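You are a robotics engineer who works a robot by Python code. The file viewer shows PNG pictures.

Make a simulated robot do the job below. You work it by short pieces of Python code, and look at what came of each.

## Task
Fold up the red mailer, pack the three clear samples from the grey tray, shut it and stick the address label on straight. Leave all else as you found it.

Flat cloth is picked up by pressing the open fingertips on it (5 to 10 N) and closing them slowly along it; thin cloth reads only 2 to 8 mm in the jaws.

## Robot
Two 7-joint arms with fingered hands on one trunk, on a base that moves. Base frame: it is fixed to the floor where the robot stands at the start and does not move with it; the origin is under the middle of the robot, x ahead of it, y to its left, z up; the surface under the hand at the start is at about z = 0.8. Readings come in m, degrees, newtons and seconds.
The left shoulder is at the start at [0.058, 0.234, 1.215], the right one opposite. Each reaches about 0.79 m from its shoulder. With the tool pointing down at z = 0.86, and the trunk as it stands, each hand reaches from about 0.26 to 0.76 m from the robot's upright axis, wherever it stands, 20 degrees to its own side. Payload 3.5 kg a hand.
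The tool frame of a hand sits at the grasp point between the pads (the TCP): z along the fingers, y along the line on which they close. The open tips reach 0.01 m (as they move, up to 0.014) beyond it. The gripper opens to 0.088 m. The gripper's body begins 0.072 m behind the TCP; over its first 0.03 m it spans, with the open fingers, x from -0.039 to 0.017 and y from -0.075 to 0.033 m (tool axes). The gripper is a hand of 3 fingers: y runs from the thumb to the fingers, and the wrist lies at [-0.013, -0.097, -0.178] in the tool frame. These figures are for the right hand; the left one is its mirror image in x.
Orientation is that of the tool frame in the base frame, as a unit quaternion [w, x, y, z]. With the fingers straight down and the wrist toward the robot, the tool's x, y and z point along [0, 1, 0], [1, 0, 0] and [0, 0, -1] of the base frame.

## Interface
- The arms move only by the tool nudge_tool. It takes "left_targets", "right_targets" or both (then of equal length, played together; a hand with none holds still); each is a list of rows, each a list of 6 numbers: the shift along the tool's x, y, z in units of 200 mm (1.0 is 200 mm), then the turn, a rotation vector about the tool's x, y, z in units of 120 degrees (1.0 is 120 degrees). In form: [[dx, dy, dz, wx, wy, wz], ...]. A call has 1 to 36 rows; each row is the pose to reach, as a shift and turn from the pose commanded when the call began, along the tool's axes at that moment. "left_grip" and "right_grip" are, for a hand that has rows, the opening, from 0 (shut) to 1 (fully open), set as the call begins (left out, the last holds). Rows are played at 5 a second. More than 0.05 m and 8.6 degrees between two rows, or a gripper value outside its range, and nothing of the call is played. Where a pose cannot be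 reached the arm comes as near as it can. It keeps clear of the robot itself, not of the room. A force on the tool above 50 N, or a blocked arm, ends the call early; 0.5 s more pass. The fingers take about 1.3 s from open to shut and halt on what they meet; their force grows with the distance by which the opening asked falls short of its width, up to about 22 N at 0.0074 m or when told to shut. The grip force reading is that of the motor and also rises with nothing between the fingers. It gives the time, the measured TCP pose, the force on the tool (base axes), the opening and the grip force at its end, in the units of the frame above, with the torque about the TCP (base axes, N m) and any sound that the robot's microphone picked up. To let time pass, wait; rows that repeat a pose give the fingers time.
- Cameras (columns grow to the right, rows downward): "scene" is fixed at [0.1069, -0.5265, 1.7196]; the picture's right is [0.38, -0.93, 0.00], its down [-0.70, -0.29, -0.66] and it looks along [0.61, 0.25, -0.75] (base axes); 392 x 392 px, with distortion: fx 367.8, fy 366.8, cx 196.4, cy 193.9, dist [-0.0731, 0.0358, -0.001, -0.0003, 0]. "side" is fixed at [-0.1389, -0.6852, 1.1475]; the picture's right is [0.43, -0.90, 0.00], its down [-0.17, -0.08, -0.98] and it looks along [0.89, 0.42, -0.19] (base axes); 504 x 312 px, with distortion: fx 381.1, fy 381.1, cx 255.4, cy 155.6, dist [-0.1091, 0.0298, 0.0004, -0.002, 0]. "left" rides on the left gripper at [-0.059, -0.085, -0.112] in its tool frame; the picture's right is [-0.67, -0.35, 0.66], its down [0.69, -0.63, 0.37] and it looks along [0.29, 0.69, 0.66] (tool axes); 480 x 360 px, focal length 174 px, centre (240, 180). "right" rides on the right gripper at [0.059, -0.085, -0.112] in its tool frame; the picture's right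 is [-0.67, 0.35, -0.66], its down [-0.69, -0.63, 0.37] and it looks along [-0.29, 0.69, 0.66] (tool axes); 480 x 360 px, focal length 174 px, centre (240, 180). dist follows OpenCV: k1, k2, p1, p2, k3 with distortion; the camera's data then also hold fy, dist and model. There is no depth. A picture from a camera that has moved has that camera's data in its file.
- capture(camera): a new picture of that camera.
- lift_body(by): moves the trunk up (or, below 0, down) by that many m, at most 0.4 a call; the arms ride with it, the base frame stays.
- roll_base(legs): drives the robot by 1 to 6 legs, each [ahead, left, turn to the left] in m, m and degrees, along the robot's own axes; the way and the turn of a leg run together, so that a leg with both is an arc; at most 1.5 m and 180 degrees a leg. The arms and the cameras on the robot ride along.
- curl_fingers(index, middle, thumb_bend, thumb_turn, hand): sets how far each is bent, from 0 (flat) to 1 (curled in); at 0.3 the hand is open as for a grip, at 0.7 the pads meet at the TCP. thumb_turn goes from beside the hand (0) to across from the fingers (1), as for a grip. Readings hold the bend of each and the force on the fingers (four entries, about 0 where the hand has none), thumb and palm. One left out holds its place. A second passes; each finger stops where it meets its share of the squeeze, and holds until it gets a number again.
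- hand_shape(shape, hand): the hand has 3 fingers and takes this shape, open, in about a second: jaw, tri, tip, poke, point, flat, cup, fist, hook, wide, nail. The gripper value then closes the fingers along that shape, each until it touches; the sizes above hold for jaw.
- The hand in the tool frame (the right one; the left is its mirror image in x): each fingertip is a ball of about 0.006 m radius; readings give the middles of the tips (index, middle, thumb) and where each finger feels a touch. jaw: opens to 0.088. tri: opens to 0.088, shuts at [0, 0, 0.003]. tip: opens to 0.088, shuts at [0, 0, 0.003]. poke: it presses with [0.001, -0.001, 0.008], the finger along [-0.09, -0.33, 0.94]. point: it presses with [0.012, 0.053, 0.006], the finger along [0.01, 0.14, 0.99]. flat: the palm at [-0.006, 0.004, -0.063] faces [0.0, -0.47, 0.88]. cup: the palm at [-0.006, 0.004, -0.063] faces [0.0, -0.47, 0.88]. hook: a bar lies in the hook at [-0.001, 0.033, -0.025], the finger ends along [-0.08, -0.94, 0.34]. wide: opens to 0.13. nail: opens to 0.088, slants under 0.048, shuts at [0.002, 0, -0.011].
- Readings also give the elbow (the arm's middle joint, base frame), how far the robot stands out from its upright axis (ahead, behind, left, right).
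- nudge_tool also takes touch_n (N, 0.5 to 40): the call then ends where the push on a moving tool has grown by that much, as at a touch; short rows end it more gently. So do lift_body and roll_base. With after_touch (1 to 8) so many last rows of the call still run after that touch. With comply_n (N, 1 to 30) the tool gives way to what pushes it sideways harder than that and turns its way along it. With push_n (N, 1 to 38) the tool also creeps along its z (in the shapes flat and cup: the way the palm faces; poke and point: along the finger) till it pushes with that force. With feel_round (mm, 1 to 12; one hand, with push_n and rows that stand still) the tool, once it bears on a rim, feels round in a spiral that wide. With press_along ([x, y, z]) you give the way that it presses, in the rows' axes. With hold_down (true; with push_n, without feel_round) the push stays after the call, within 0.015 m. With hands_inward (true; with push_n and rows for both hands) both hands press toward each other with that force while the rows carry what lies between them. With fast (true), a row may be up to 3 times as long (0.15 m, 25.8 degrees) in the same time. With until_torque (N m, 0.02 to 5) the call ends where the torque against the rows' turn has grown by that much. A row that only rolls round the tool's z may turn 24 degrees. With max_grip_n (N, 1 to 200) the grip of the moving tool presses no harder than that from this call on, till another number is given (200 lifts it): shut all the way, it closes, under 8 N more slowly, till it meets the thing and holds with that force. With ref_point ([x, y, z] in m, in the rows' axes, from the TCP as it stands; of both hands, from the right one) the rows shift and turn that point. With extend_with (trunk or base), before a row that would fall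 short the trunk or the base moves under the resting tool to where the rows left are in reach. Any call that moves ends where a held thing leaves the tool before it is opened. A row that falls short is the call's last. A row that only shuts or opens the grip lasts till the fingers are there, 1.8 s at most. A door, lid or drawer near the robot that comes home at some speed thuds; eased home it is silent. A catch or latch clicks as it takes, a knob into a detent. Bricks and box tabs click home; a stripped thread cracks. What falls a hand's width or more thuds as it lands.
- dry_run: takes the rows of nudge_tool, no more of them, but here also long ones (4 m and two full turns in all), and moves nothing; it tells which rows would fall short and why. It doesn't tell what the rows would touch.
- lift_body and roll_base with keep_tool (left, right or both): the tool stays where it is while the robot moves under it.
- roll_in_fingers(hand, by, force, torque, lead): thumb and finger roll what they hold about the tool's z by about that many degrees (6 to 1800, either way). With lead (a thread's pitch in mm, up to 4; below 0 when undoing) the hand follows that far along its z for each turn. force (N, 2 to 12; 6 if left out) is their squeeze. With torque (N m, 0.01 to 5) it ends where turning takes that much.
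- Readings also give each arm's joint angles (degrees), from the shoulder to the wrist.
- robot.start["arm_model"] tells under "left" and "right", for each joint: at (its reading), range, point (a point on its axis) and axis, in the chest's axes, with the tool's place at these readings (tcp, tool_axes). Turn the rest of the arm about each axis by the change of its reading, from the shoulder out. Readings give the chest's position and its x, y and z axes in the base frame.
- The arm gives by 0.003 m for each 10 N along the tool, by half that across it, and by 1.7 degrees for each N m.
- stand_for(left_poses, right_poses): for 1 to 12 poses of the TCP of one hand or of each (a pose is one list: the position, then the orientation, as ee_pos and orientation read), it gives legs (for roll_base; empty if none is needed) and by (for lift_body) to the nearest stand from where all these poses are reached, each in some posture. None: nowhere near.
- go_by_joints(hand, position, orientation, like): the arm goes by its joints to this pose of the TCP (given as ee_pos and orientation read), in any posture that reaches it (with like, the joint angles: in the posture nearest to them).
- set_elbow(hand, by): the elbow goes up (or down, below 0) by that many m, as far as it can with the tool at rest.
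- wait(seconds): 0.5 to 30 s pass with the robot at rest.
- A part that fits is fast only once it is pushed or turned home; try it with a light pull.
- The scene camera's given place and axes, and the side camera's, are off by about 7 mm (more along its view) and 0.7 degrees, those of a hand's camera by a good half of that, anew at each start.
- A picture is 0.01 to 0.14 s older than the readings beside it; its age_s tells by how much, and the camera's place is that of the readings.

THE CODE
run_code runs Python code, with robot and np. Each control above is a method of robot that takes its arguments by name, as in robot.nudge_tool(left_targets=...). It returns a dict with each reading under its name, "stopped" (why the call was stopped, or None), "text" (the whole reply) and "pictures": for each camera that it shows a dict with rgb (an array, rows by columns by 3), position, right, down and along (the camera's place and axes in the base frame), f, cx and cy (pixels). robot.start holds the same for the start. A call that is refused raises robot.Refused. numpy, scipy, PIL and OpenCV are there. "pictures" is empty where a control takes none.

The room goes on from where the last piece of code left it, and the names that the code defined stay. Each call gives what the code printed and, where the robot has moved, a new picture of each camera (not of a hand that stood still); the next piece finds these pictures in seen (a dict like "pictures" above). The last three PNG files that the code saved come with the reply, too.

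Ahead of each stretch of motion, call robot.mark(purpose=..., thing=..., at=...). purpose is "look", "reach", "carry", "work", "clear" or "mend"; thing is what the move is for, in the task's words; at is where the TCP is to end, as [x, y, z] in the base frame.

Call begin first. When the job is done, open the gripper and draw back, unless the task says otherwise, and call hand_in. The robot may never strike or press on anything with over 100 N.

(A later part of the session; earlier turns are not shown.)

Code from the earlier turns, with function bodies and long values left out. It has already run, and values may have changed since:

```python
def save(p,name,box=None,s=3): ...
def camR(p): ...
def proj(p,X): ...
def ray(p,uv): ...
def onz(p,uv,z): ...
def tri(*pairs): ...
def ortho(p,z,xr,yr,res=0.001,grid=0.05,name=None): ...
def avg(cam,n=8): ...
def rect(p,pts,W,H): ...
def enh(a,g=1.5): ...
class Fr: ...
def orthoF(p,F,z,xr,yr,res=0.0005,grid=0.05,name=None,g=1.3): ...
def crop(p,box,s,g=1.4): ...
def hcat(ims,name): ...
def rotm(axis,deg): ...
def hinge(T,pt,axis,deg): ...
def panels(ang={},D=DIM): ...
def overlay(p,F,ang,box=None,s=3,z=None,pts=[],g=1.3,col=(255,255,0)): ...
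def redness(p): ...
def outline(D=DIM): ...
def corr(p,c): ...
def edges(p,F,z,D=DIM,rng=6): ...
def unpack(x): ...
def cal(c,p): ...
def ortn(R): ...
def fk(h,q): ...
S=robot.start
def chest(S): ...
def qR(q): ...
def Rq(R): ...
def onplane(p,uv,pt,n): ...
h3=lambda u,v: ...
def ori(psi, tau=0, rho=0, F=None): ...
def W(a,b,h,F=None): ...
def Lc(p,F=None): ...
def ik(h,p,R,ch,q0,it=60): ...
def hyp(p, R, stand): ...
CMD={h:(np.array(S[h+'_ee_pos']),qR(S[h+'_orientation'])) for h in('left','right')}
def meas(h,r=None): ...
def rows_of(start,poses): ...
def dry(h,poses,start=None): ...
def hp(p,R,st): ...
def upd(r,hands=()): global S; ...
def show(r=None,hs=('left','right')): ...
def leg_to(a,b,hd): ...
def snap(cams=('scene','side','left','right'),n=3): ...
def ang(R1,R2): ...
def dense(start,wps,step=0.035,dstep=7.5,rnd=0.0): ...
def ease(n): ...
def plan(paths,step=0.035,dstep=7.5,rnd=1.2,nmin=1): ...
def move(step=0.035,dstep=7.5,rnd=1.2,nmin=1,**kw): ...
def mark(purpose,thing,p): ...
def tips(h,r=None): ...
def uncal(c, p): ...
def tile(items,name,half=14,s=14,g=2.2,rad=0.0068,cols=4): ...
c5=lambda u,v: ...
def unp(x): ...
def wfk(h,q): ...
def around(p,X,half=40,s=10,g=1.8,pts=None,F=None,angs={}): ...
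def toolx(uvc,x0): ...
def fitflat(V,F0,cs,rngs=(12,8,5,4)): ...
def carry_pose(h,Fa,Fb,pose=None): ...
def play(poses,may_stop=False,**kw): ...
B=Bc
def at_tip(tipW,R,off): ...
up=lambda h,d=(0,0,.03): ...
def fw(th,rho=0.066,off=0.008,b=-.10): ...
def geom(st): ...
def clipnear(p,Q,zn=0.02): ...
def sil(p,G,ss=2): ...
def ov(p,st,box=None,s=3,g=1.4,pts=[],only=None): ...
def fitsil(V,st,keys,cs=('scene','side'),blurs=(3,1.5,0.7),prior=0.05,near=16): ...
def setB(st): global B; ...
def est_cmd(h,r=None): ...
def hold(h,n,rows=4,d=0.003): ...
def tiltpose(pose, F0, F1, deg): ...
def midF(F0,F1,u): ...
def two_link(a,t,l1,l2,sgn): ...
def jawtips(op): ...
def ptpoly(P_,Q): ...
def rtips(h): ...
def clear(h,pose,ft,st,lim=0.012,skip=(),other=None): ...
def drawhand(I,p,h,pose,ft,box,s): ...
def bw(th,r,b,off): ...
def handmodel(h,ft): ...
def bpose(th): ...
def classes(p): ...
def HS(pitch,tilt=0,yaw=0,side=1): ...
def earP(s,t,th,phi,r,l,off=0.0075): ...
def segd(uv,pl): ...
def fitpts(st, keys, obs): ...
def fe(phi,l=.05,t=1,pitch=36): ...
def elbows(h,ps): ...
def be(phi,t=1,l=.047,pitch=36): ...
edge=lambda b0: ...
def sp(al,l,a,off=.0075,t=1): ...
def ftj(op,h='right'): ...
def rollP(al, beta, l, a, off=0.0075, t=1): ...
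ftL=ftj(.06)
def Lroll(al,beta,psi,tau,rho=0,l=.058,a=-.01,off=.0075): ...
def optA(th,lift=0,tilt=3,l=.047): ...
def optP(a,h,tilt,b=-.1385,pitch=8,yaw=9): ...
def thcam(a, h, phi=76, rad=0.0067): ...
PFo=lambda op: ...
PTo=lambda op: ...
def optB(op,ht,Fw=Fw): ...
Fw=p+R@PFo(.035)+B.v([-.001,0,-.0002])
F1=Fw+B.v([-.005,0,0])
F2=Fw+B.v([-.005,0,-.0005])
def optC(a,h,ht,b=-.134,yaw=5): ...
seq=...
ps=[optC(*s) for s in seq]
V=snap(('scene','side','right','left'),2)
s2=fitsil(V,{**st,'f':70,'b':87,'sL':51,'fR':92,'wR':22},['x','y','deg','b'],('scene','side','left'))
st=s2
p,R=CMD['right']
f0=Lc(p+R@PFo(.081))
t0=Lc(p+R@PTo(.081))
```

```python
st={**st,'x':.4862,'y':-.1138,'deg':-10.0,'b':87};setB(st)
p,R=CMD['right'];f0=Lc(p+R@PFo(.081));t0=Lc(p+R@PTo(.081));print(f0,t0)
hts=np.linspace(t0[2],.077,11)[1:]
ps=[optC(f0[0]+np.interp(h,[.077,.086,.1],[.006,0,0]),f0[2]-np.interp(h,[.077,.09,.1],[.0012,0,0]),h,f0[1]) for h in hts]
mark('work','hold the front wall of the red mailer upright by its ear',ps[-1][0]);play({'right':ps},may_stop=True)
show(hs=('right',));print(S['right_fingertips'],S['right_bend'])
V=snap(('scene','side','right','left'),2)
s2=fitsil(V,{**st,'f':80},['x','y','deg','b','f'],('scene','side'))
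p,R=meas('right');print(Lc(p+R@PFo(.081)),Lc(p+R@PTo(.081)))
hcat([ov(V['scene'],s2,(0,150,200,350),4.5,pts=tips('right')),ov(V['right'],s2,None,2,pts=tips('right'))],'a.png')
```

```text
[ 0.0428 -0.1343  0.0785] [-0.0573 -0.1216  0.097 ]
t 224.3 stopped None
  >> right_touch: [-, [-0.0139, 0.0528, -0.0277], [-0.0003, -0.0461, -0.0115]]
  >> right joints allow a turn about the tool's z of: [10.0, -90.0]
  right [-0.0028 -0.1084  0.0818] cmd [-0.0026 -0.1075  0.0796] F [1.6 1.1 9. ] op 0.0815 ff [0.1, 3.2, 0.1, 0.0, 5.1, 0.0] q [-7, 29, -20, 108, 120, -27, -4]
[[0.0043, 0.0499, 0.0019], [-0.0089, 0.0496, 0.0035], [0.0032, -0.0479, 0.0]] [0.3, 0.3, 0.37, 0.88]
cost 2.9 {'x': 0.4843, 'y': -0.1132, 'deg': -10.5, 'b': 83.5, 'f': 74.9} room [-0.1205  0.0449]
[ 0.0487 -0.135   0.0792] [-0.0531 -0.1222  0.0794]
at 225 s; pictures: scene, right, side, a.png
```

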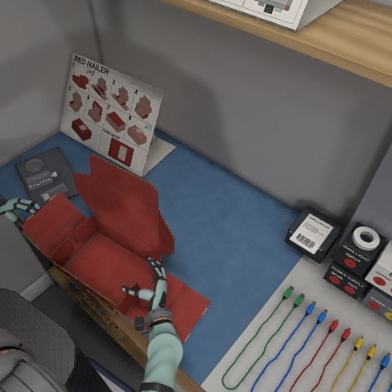

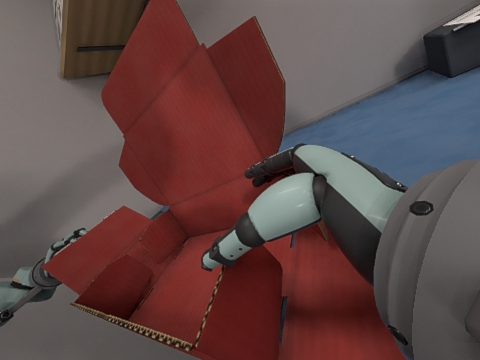

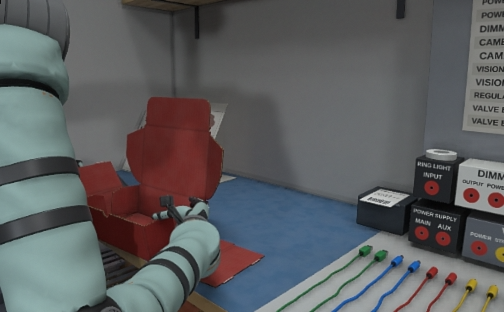

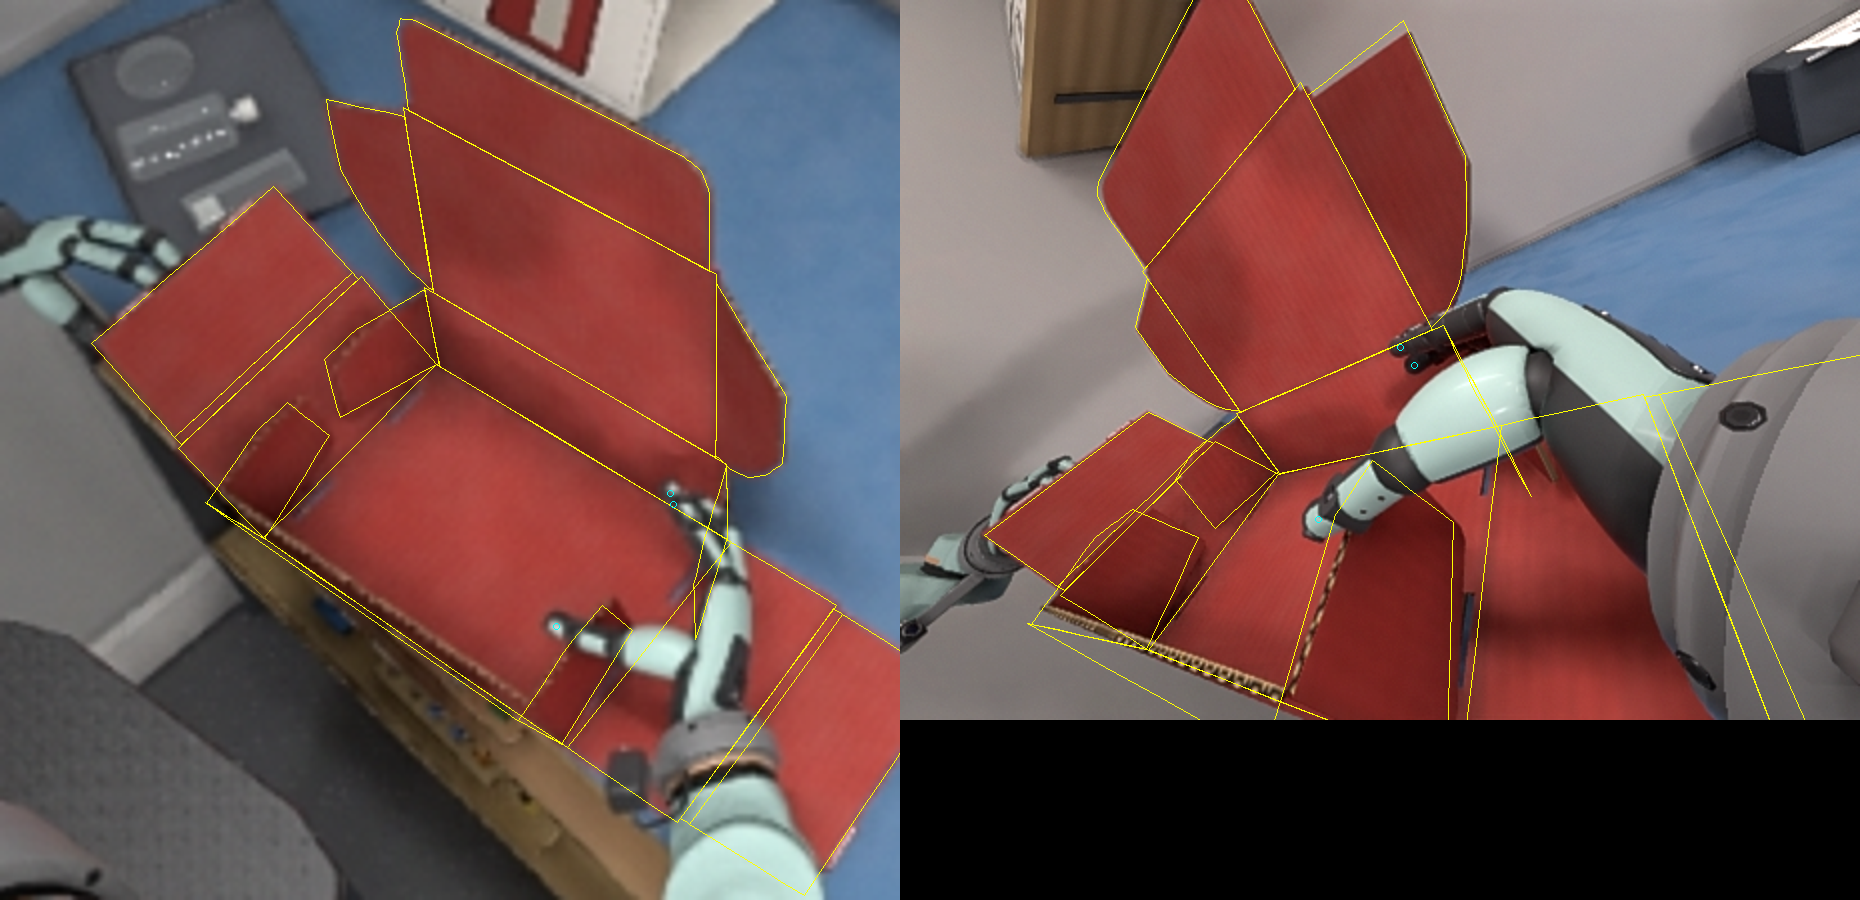

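```python
st=s2;setB(st)
pr=V['right'];psn=V['scene']
s2=fitpts({**st,'f':80},['f','fR'],[(pr,'f',(1,2),[(75,303),(110,316),(150,331),(185,345)]),(psn,'f',(1,2),[(50,261),(80,284),(110,306)]),(pr,'fR',(1,2),[(205,320),(218,280)])])
hcat([ov(V['side'],s2,(70,140,270,300),4.5,pts=tips('right')),ov(V['right'],s2,None,2,pts=tips('right'))],'a.png')
```

```text
rms 1.62 {'f': 81.6, 'fR': 86.3}
at 225 s; pictures: a.png
```

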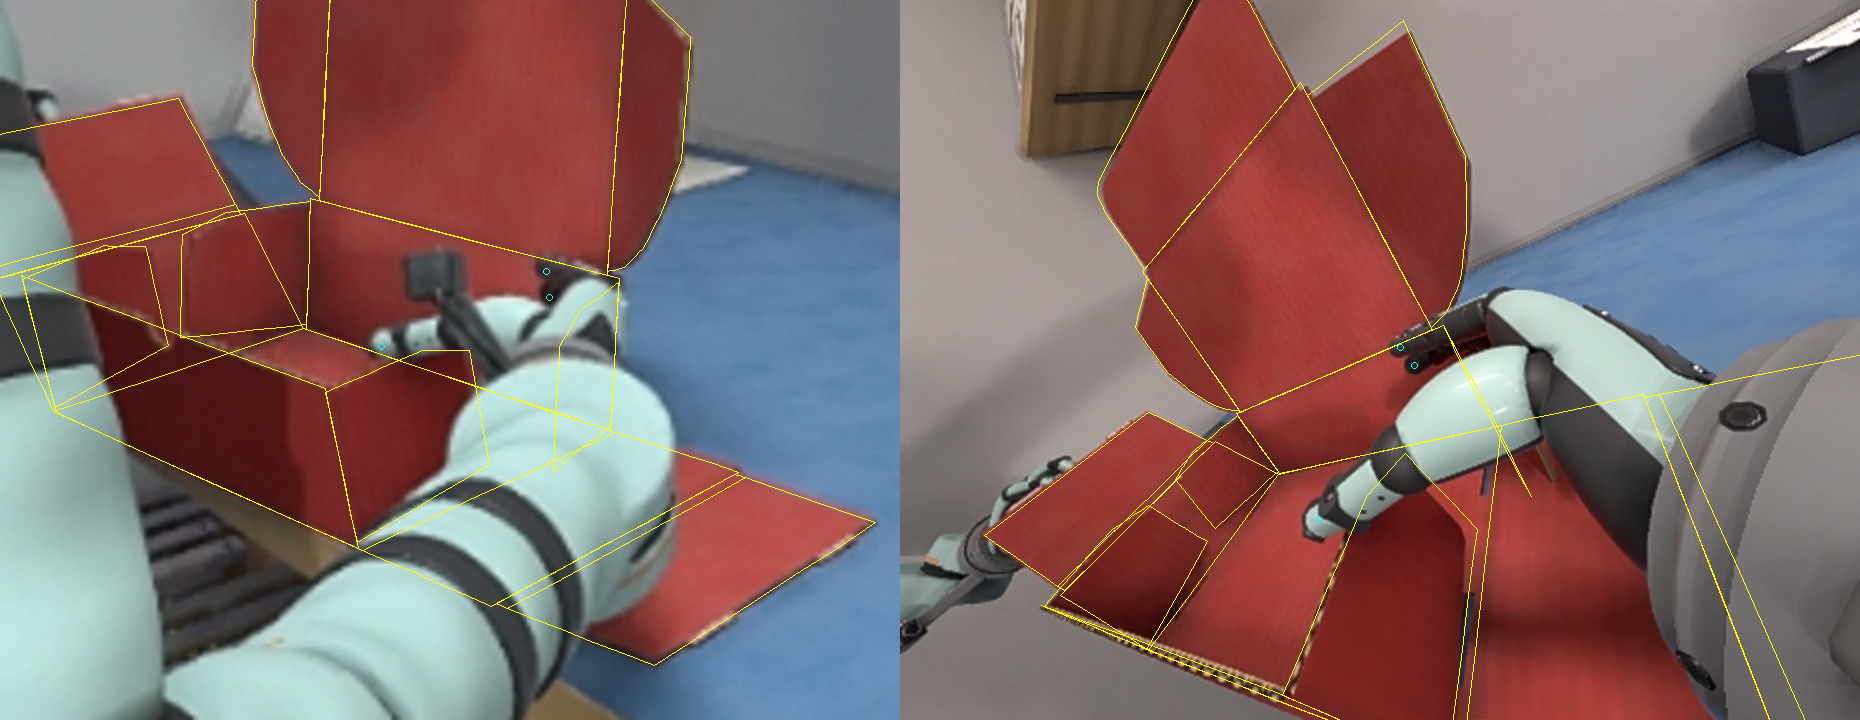

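```python
st=s2;setB(st);CMD['left']=meas('left')
sch=[(55,3,-73,55,-15),(62,5,-75,54,-13),(70,7,-77,52,-11),(78,9,-80,50,-9),(85,11,-82,48,-7),(90,15,-84,45,-5),(91,28,-86,39,-3),(91,42,-88,32,-2),(91,56,-89,25,-1),(91,70,-90,18,0),(91,83,-90,12,0)]
ps=[Lroll(*s,a=np.interp(s[0]+s[1],[55,110],[-.012,-.004]),l=.057) for s in sch]
for s,P in list(zip(sch,ps))[4:]: print(s[:2],Lc(P[0]),clear('left',P,ftL,{**st,'sL':s[0],'iL':s[1],'fL':90,'bL':90},lim=.012))
mark('work','raise the left side wall of the red mailer and roll its inner wall over the ears',ps[-1][0]);play({'left':ps},may_stop=True);show()
V=snap(('scene','side','right','left'),2)
s2=fitsil(V,{**st,'sL':91,'iL':83,'fL':90,'bL':90},['x','y','deg','b'],('scene','side'));print(Lc(tips('left')))
hcat([ov(V['scene'],s2,(0,150,200,350),4.5,pts=tips('left')),ov(V['right'],s2,(40,120,280,360),4,pts=tips('left'))],'a.png')
hcat([crop(V['left'],(0,0,480,360),2),crop(V['right'],(40,120,280,360),4,1.8)],'b.png')
```

```text
(85, 11) [-0.0147  0.1576  0.1202] {'indextip/iL': -1, 'middletip/iL': 1}
(90, 15) [-0.0116  0.1425  0.1212] {'indextip/iL': -1, 'middletip/iL': 1}
(91, 28) [-0.0091  0.1293  0.1205] {'indextip/iL': -1, 'middletip/iL': 1}
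(91, 42) [-0.0077  0.1186  0.1173] {'indextip/iL': 0, 'middletip/iL': 0}
(91, 56) [-0.0068  0.1093  0.1115] {'indextip/iL': 0, 'middletip/iL': 0}
(91, 70) [-0.006   0.1022  0.1036] {'thumbtip/sL': 9, 'thumbtip/rL': 9, 'thumbtip/iL': 10, 'indextip/iL': 0, 'middletip/iL': 0}
(91, 83) [-0.006   0.0978  0.0946] {'thumbtip/fL': 11, 'thumbtip/sL': 3, 'thumbtip/rL': 3, 'thumbtip/iL': 7, 'indextip/iL': 0, 'middletip/iL': 0}
t 227.4 stopped None
  >> left_touch: [-, [0.0042, 0.0363, 0.0106], -]
  >> right_touch: [-, [-0.0138, 0.0535, -0.0286], [-0.0005, -0.0439, -0.0119]]
  >> left joints allow a turn about the tool's z of: [240.0, -10.0]
  left [-0.0046  0.0975  0.0949] cmd [-0.006   0.0978  0.0946] F [-1.1  0.1  3.1] op 0.0597 ff [0.0, 2.0, 0.1, 0.0, 0.1, 0.1] q [65, 66, -82, 114, -73, 34, 115]
  right [ 1.000e-04 -1.092e-01  8.150e-02] cmd [ 0.0005 -0.1078  0.0796] F [ 0.  -0.8  5.6] op 0.0819 ff [0.0, 3.7, 0.0, 0.0, 2.3, 0.0] q [-7, 28, -20, 108, 120, -27, -5]
cost 2.1 {'x': 0.4823, 'y': -0.1128, 'deg': -9.9, 'b': 83.3} room [-0.1225  0.0449]
[[-0.0093  0.0614  0.0982]
 [ 0.005   0.0612  0.0994]
 [-0.0051  0.133   0.0855]]
at 228 s; pictures: scene, left, side, a.png, b.png
```

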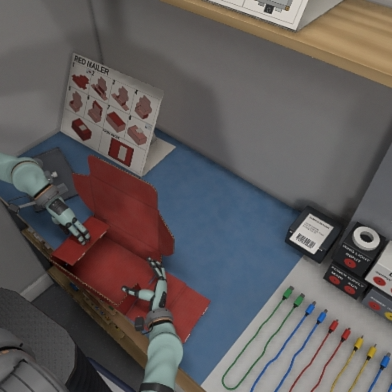

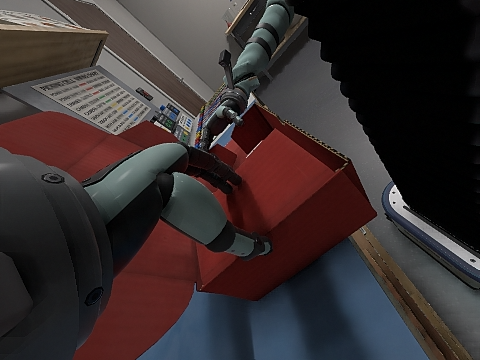

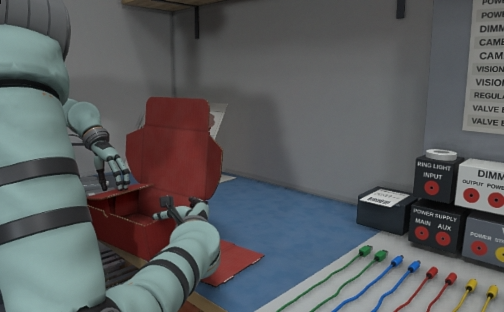

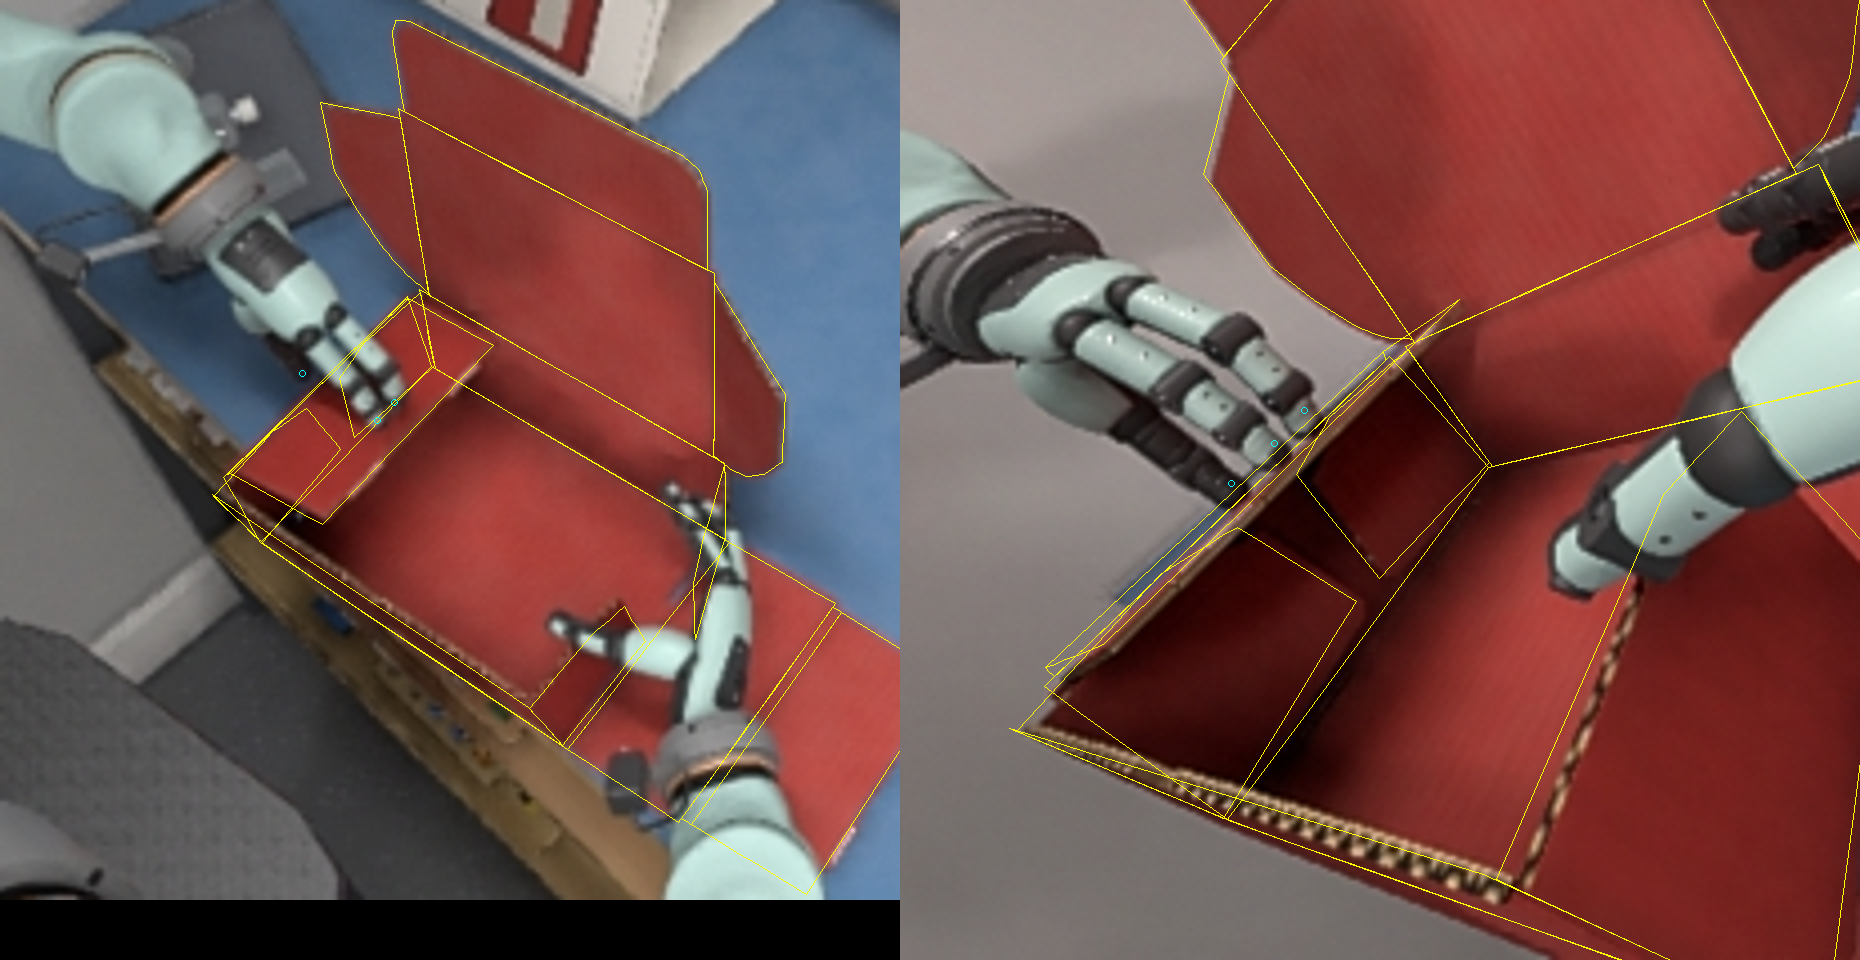

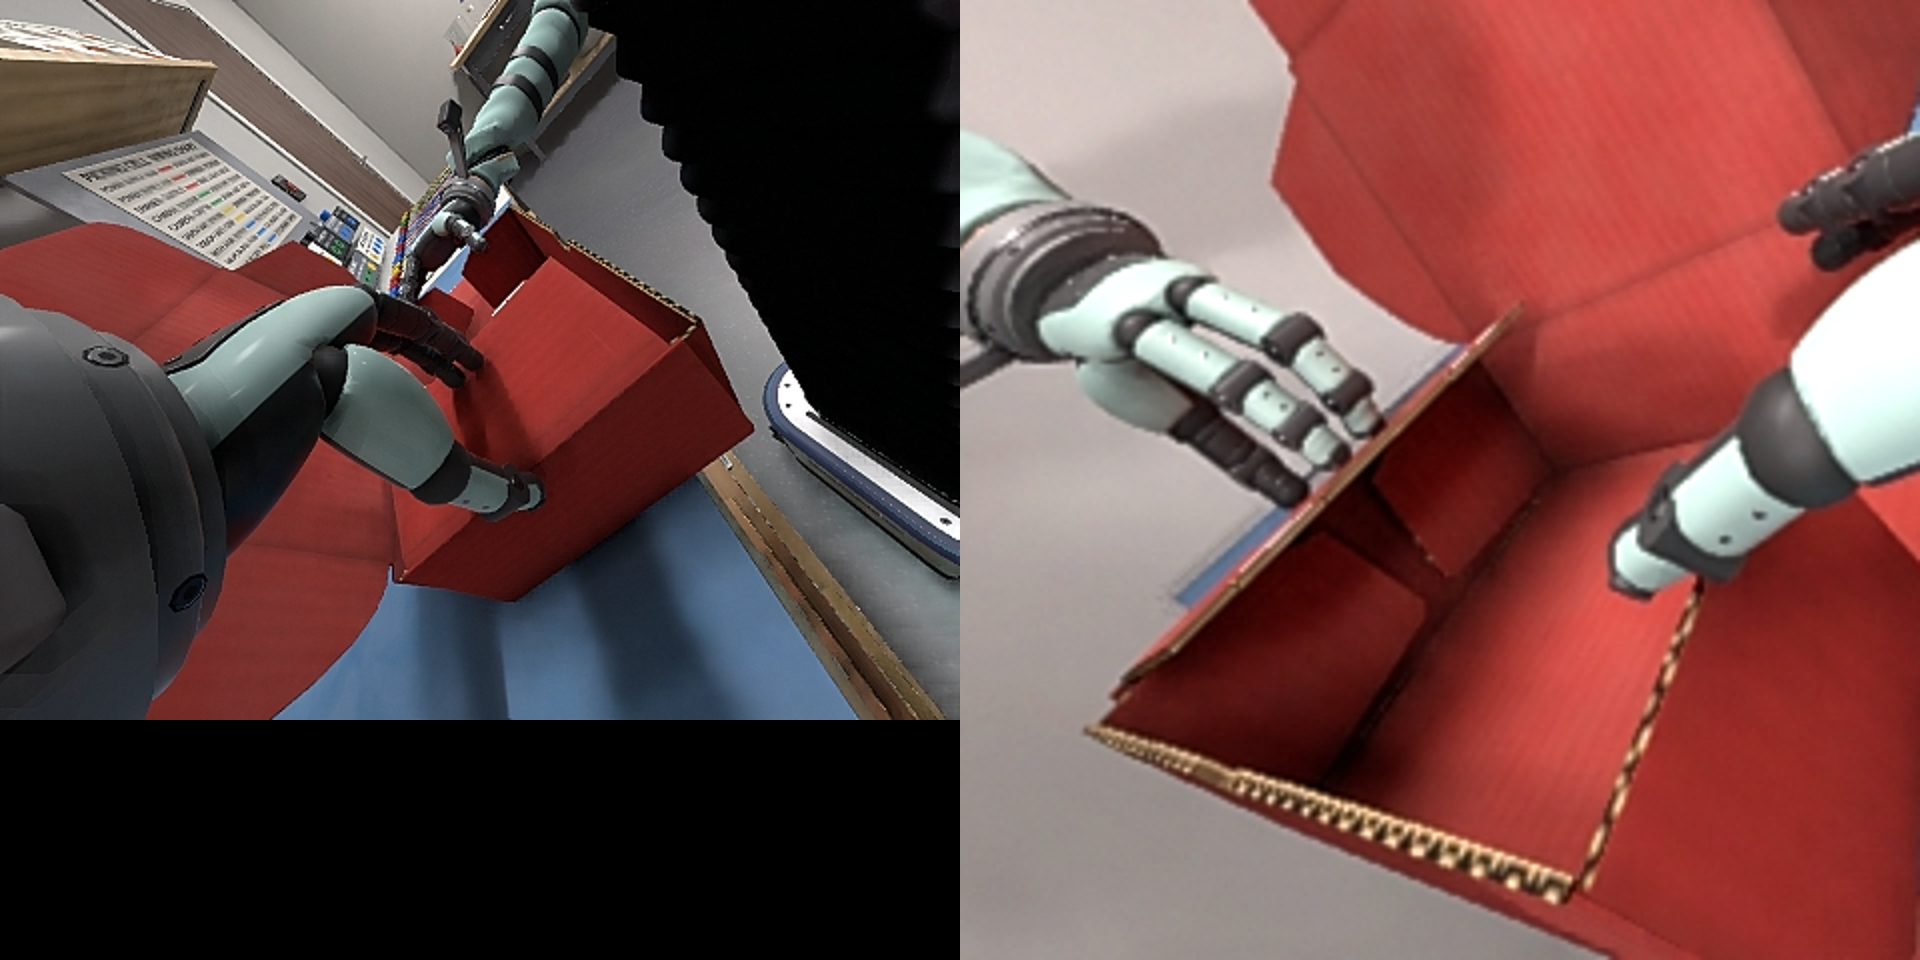

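```python
st=s2;setB(st)
ps=[Lroll(91,95,-90,6,0,a=-.003,l=.057),Lroll(91,106,-90,2,0,a=-.002,l=.056),Lroll(91,116,-90,0,0,a=-.001,l=.055)]
print([Lc(P[0]) for P in ps])
mark('work','press the left inner wall of the red mailer against the ears',W(0,.12,.036))
play({'left':ps},may_stop=True);show()
Rl=ori(-90,0,0)
V=snap(('right','left'),2)
hcat([ov(V['left'],{**st,'iL':116},None,2),ov(V['right'],{**st,'iL':116},(40,120,280,360),4,1.8)],'b.png')
```

```text
[array([-0.005 ,  0.0959,  0.086 ]), array([-0.004 ,  0.0972,  0.0773]), array([-0.003 ,  0.1001,  0.069 ])]
t 229.1 stopped None
  >> left_touch: [-, [0.0089, 0.037, 0.0104], -]
  >> right_touch: [-, [-0.0138, 0.0535, -0.0279], [-0.0017, -0.0433, -0.015]]
  >> left joints allow a turn about the tool's z of: [260.0, 0.0]
  left [-0.004   0.0971  0.0698] cmd [-0.003   0.1001  0.069 ] F [ 0.8 -0.6  2.9] op 0.0603 ff [0.2, 2.1, 0.0, 0.0, 0.0, 0.1] q [75, 61, -94, 114, -92, 34, 137]
  right [ 0.0005 -0.1101  0.0818] cmd [ 0.0012 -0.1079  0.0796] F [ 0.3 -1.1  5.5] op 0.0823 ff [0.0, 2.8, 0.0, 0.0, 2.5, 0.0] q [-7, 28, -20, 108, 120, -27, -5]
at 229 s; pictures: scene, left, side, b.png
```

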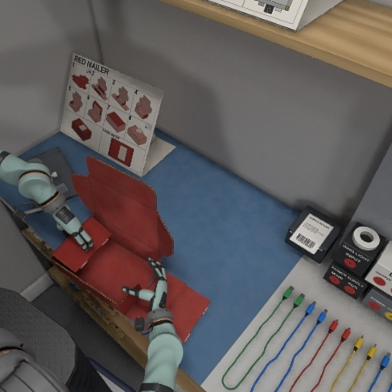

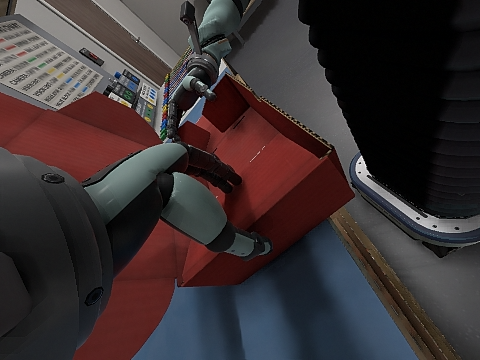

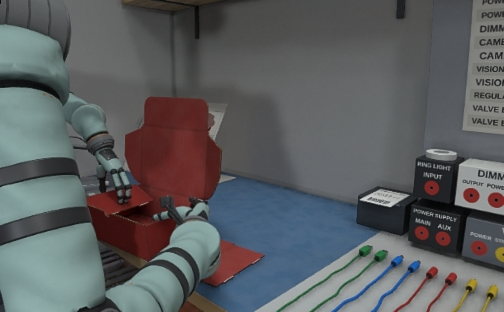

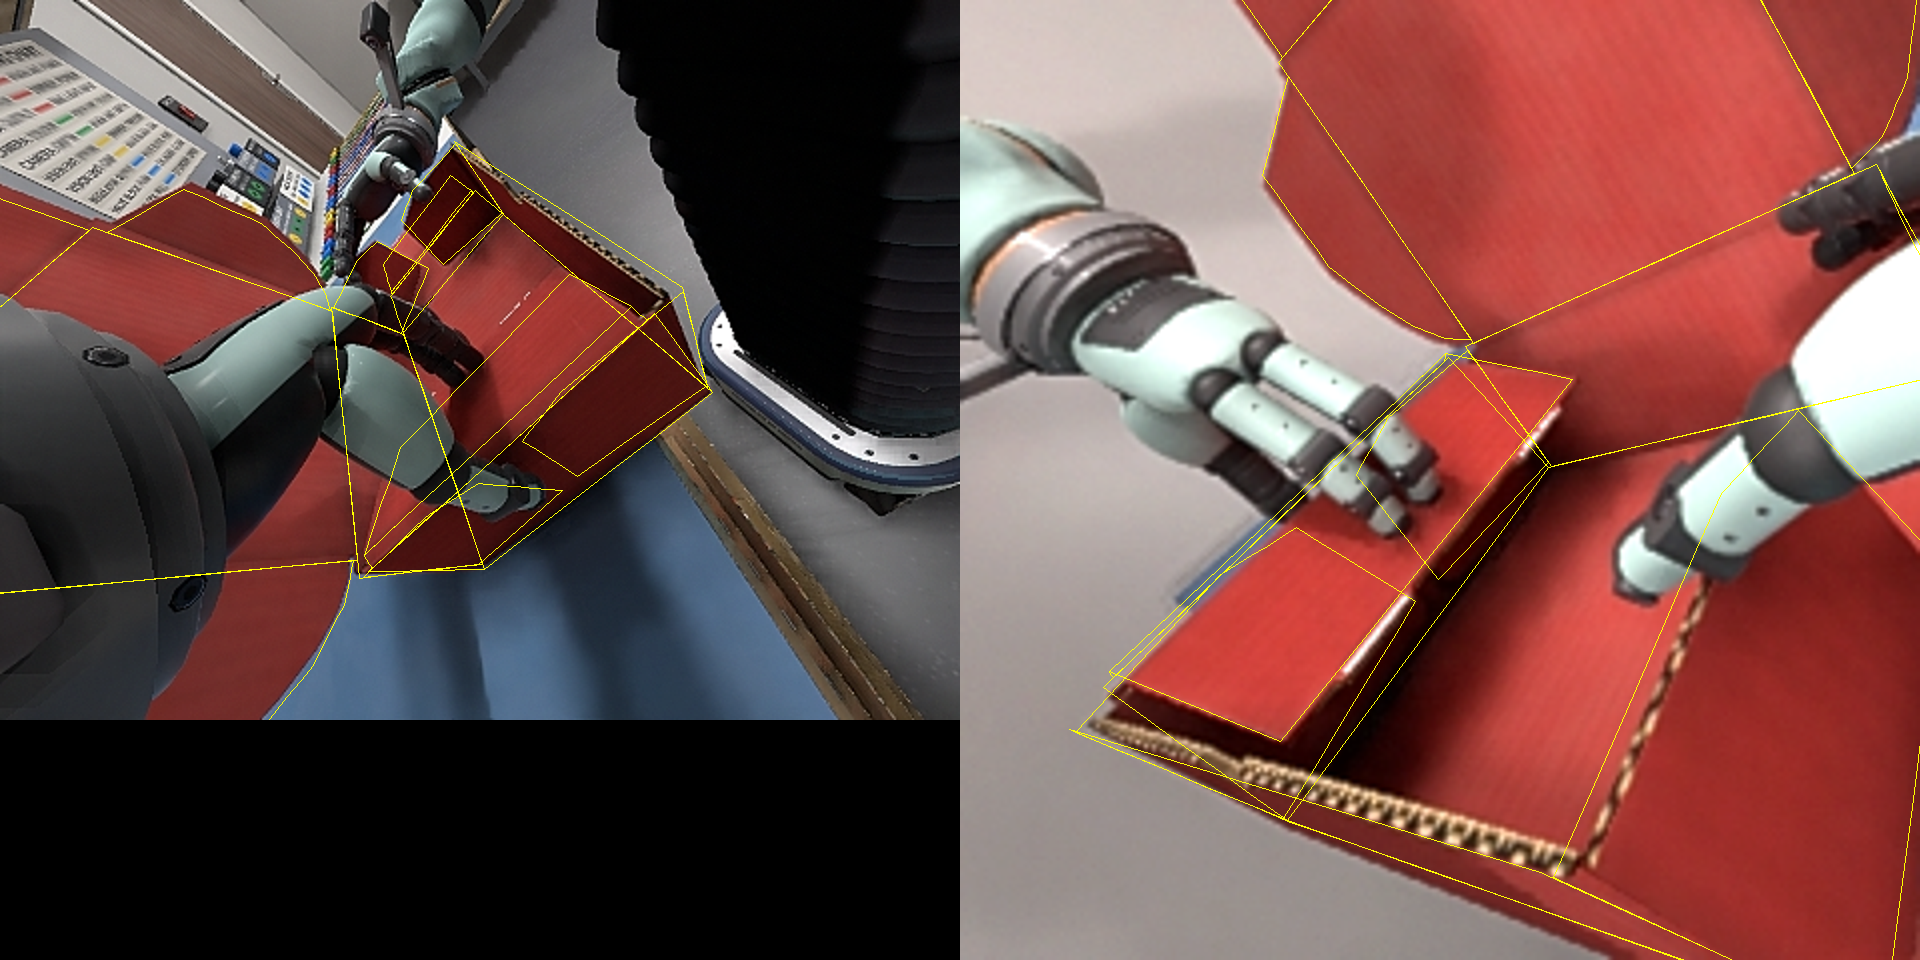

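```python
ps=[(W(-.002,.104,.057),Rl),(W(-.002,.109,.047),Rl),(W(-.002,.114,.041),Rl),(W(-.002,.118,.038),Rl),(W(-.002,.121,.036),Rl),(W(-.002,.1215,.036),Rl),(W(-.002,.1215,.036),Rl)]
r=play({'left':ps},may_stop=True,left_grip=0.0,max_grip_n=6);show();print(S['left_fingertips'],S['left_grip_force'] if 'left_grip_force' in S else [k for k in S if 'grip' in k])
V=snap(('scene','side','right','left'),2)
s2=fitsil(V,{**st,'sL':90,'iL':175,'f':86},['x','y','deg','b'],('scene','side'));print(Lc(tips('left')))
hcat([ov(V['scene'],s2,(0,150,200,350),4.5,pts=tips('left')),ov(V['right'],s2,(40,120,280,360),4,pts=tips('left'))],'a.png')
hcat([crop(V['left'],(0,0,480,360),2),crop(V['right'],(40,120,280,360),4,1.8)],'b.png')
```

```text
t 231.1 stopped None
  >> left_touch: [[-0.0053, 0.0323, 0.0056], [0.0095, 0.0323, 0.0064], -]
  >> right_touch: [-, [-0.0148, 0.0519, -0.0342], [-0.0024, -0.0447, -0.0134]]
  >> left joints allow a turn about the tool's z of: [250.0, 0.0]
  left [-0.0031  0.1192  0.0383] cmd [-0.002   0.1215  0.036 ] F [-0.4 -0.7  1.1] op 0.0452 ff [0.8, 1.0, 0.0, 0.0, 0.0, 0.1] q [70, 61, -94, 110, -89, 33, 129]
  right [ 0.0005 -0.11    0.0814] cmd [ 0.0012 -0.1079  0.0796] F [ 0.3 -0.4  4.8] op 0.0805 ff [0.0, 2.0, 0.0, 0.1, 2.7, 0.0] q [-7, 28, -20, 108, 120, -27, -5]
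[[-0.0049, 0.0361, 0.0026], [0.0107, 0.0363, 0.0032], [-0.0002, -0.0195, 0.0018]] ['left_gripper_force', 'right_gripper_force']
cost 2.5 {'x': 0.4822, 'y': -0.1121, 'deg': -9.8, 'b': 84.5} room [-0.1228  0.0454]
[[-0.008   0.0831  0.0358]
 [ 0.0076  0.0829  0.0352]
 [-0.0032  0.1387  0.0365]]
at 233 s; pictures: scene, left, side, a.png, b.png
```

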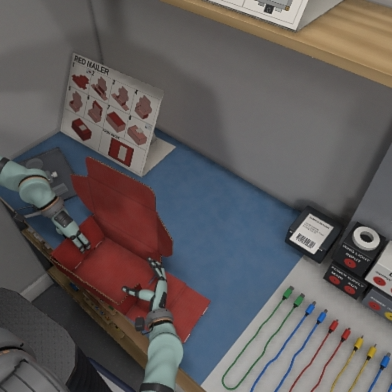

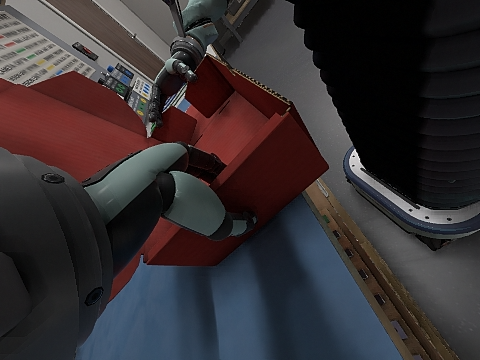

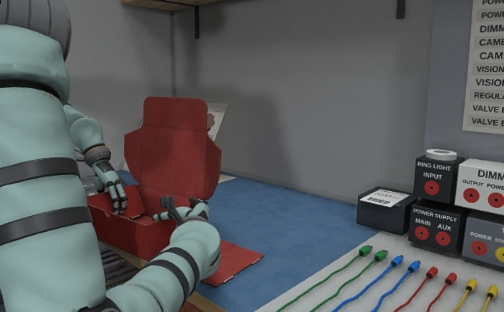

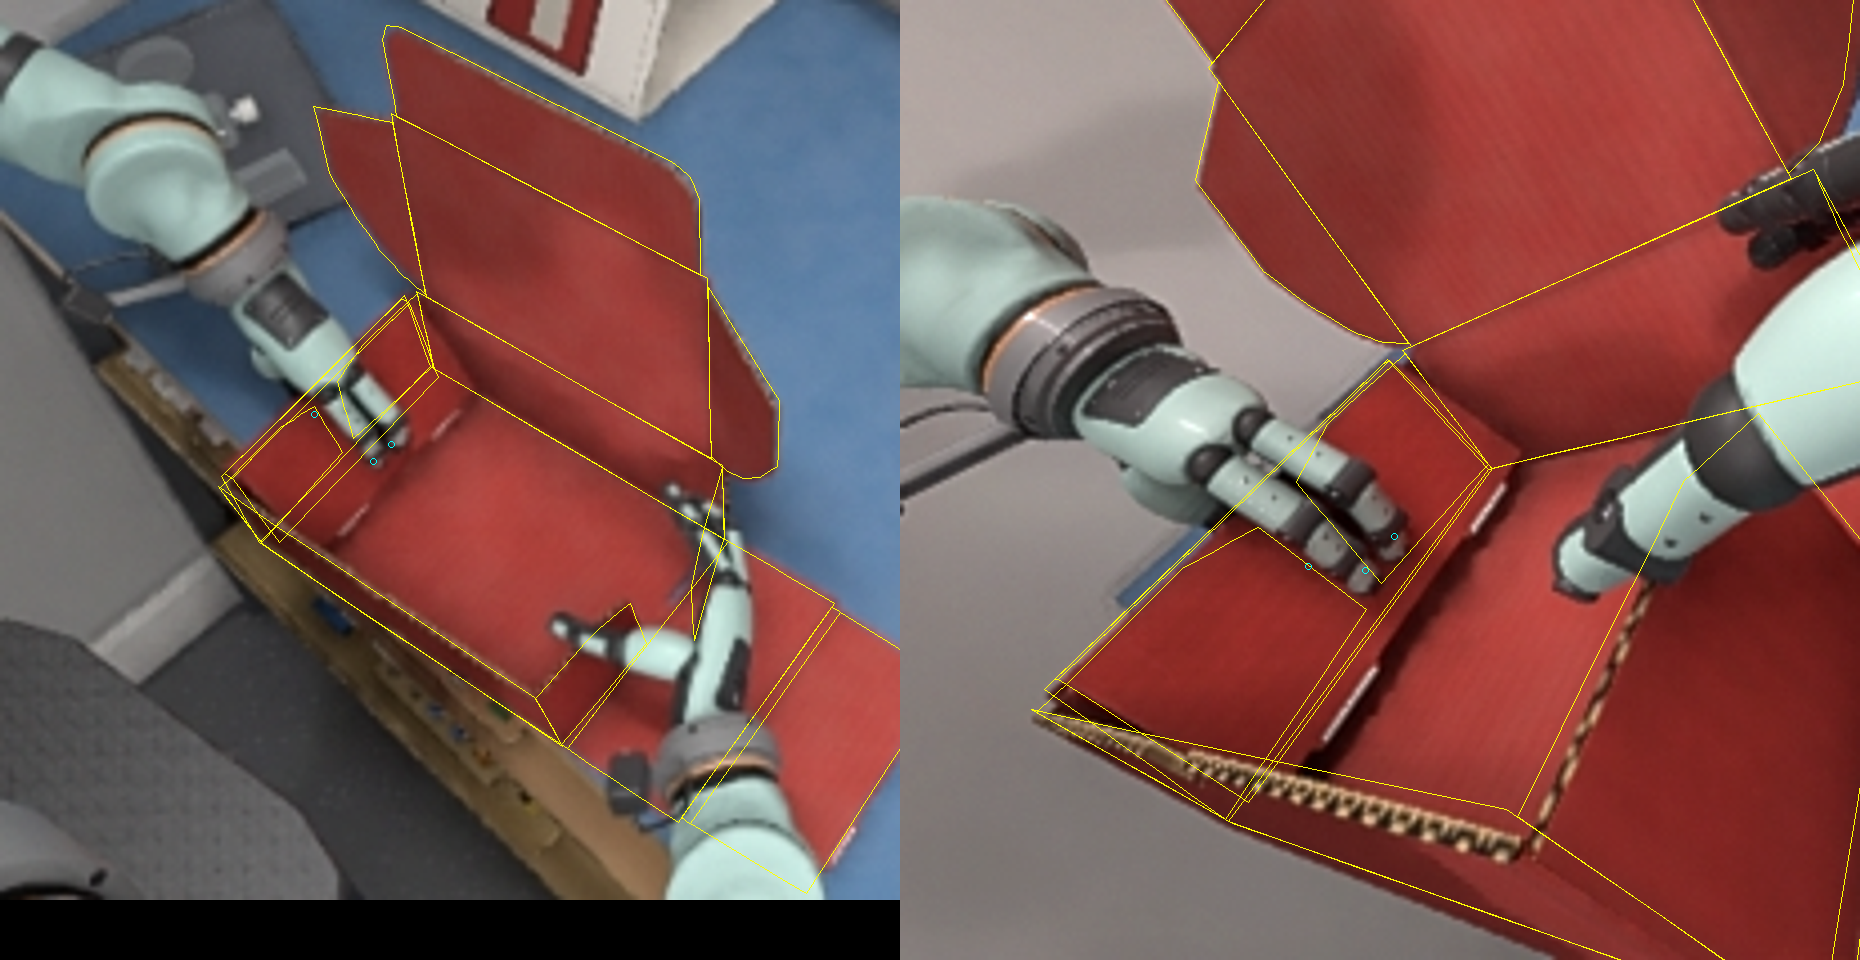

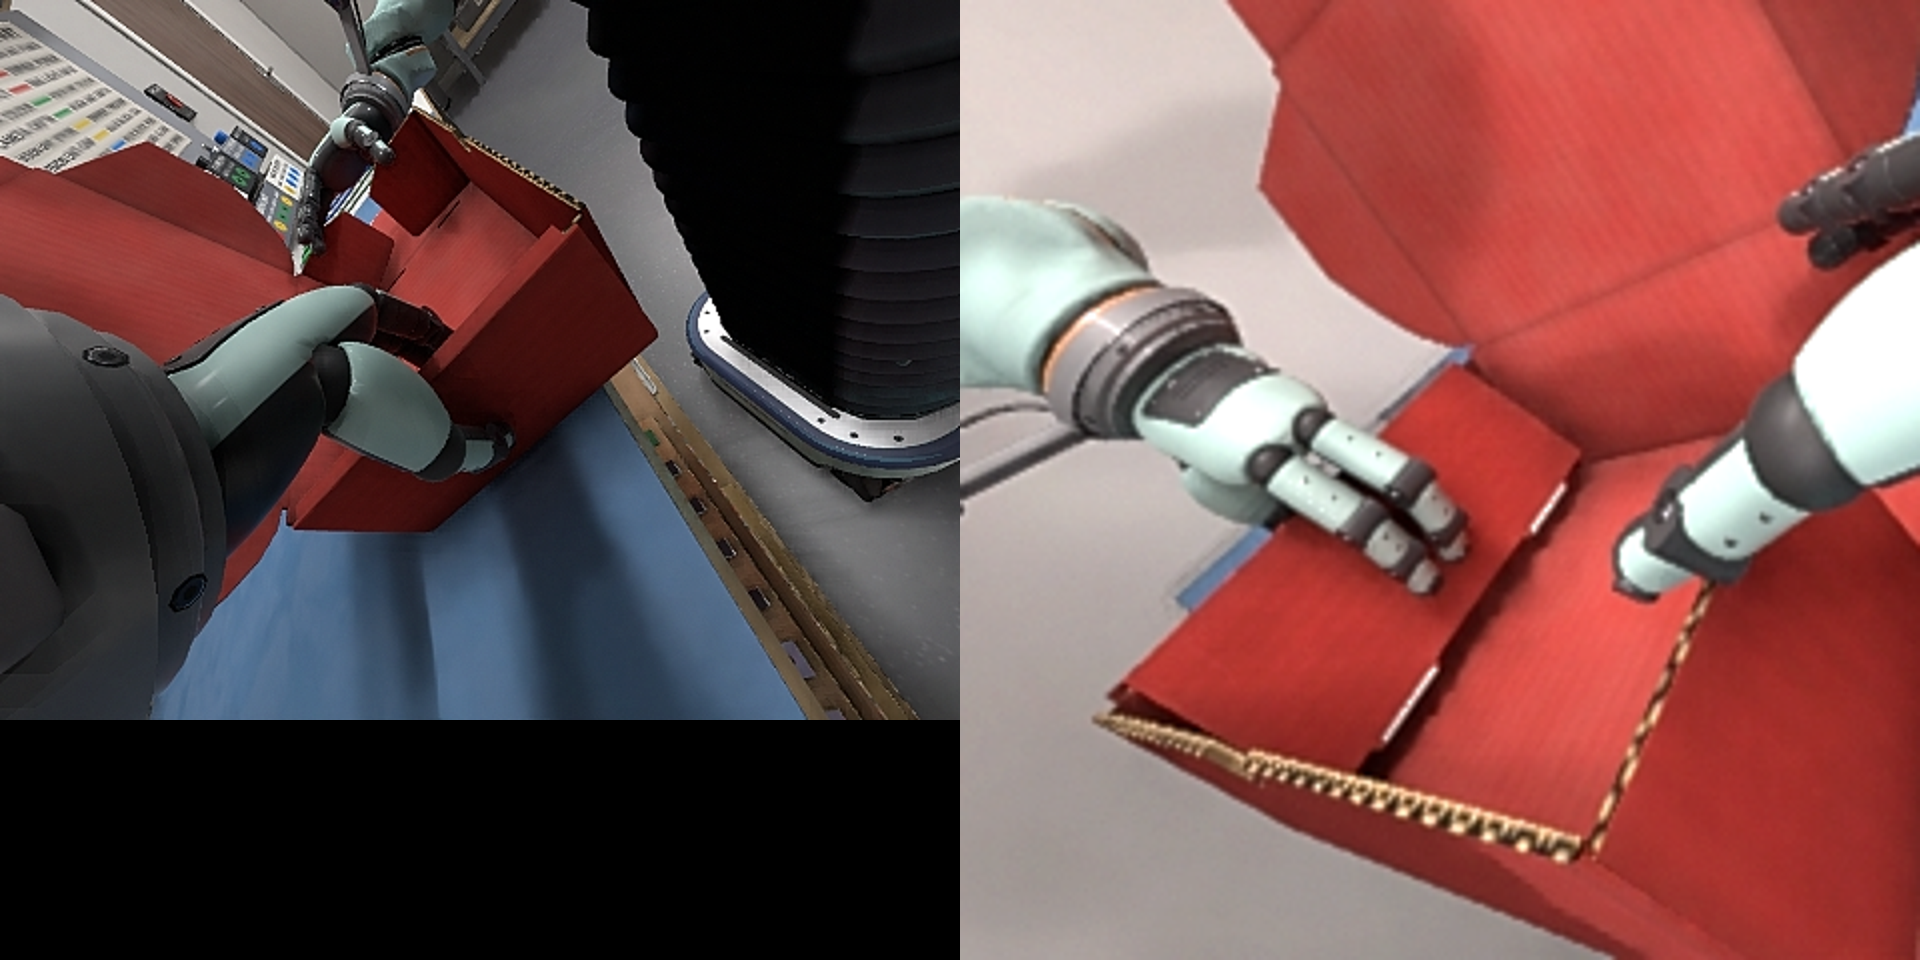

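```python
P=(W(-.002,.1225,.036),Rl)
r=play({'left':[P]*5},may_stop=True,left_grip=0.0,max_grip_n=12);show();print(S['left_fingertips'],S['left_gripper_force'])
V=snap(('scene','side','right','left'),2)
s2=fitsil(V,{**st,'sL':90,'iL':175,'f':85},['x','y','deg','b'],('scene','side'));print(Lc(tips('left')))
hcat([crop(V['left'],(0,0,480,360),2),crop(V['right'],(40,120,280,360),4,1.8)],'b.png')
```

```text
t 234.5 stopped None
  >> left_mean force: [0.35, 1.57, -0.02]
  >> left_touch: [[-0.0051, 0.0197, 0.0035], [0.0106, 0.02, 0.0034], [-0.0018, 0.0, 0.0006]]
  >> right_mean force: [-0.15, -0.37, 3.5]
  >> right_touch: [-, [-0.015, 0.0516, -0.0347], [-0.0023, -0.0445, -0.0168]]
  >> left joints allow a turn about the tool's z of: [250.0, 0.0]
  left [-0.0021  0.1211  0.0373] cmd [-0.002   0.1225  0.036 ] F [ 0.1  1.6 -0.1] op 0.0265 ff [3.1, 1.0, 0.0, 0.0, 6.0, 0.0] q [70, 61, -94, 110, -89, 33, 129]
  right [ 0.001  -0.1084  0.0802] cmd [ 0.0012 -0.1079  0.0796] F [ 0.7 -1.   3.5] op 0.0799 ff [0.1, 1.4, 0.0, 0.1, 2.5, 0.0] q [-7, 28, -20, 108, 120, -27, -5]
[[-0.0052, 0.0243, 0.0028], [0.0099, 0.0251, 0.0018], [-0.0007, -0.004, 0.0002]] 12.2
cost 2.5 {'x': 0.4826, 'y': -0.1156, 'deg': -9.8, 'b': 84.4} room [-0.1215  0.0422]
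[[-0.0073  0.0968  0.0345]
 [ 0.0078  0.096   0.0355]
 [-0.0028  0.1251  0.0371]]
at 235 s; pictures: scene, left, side, b.png
```

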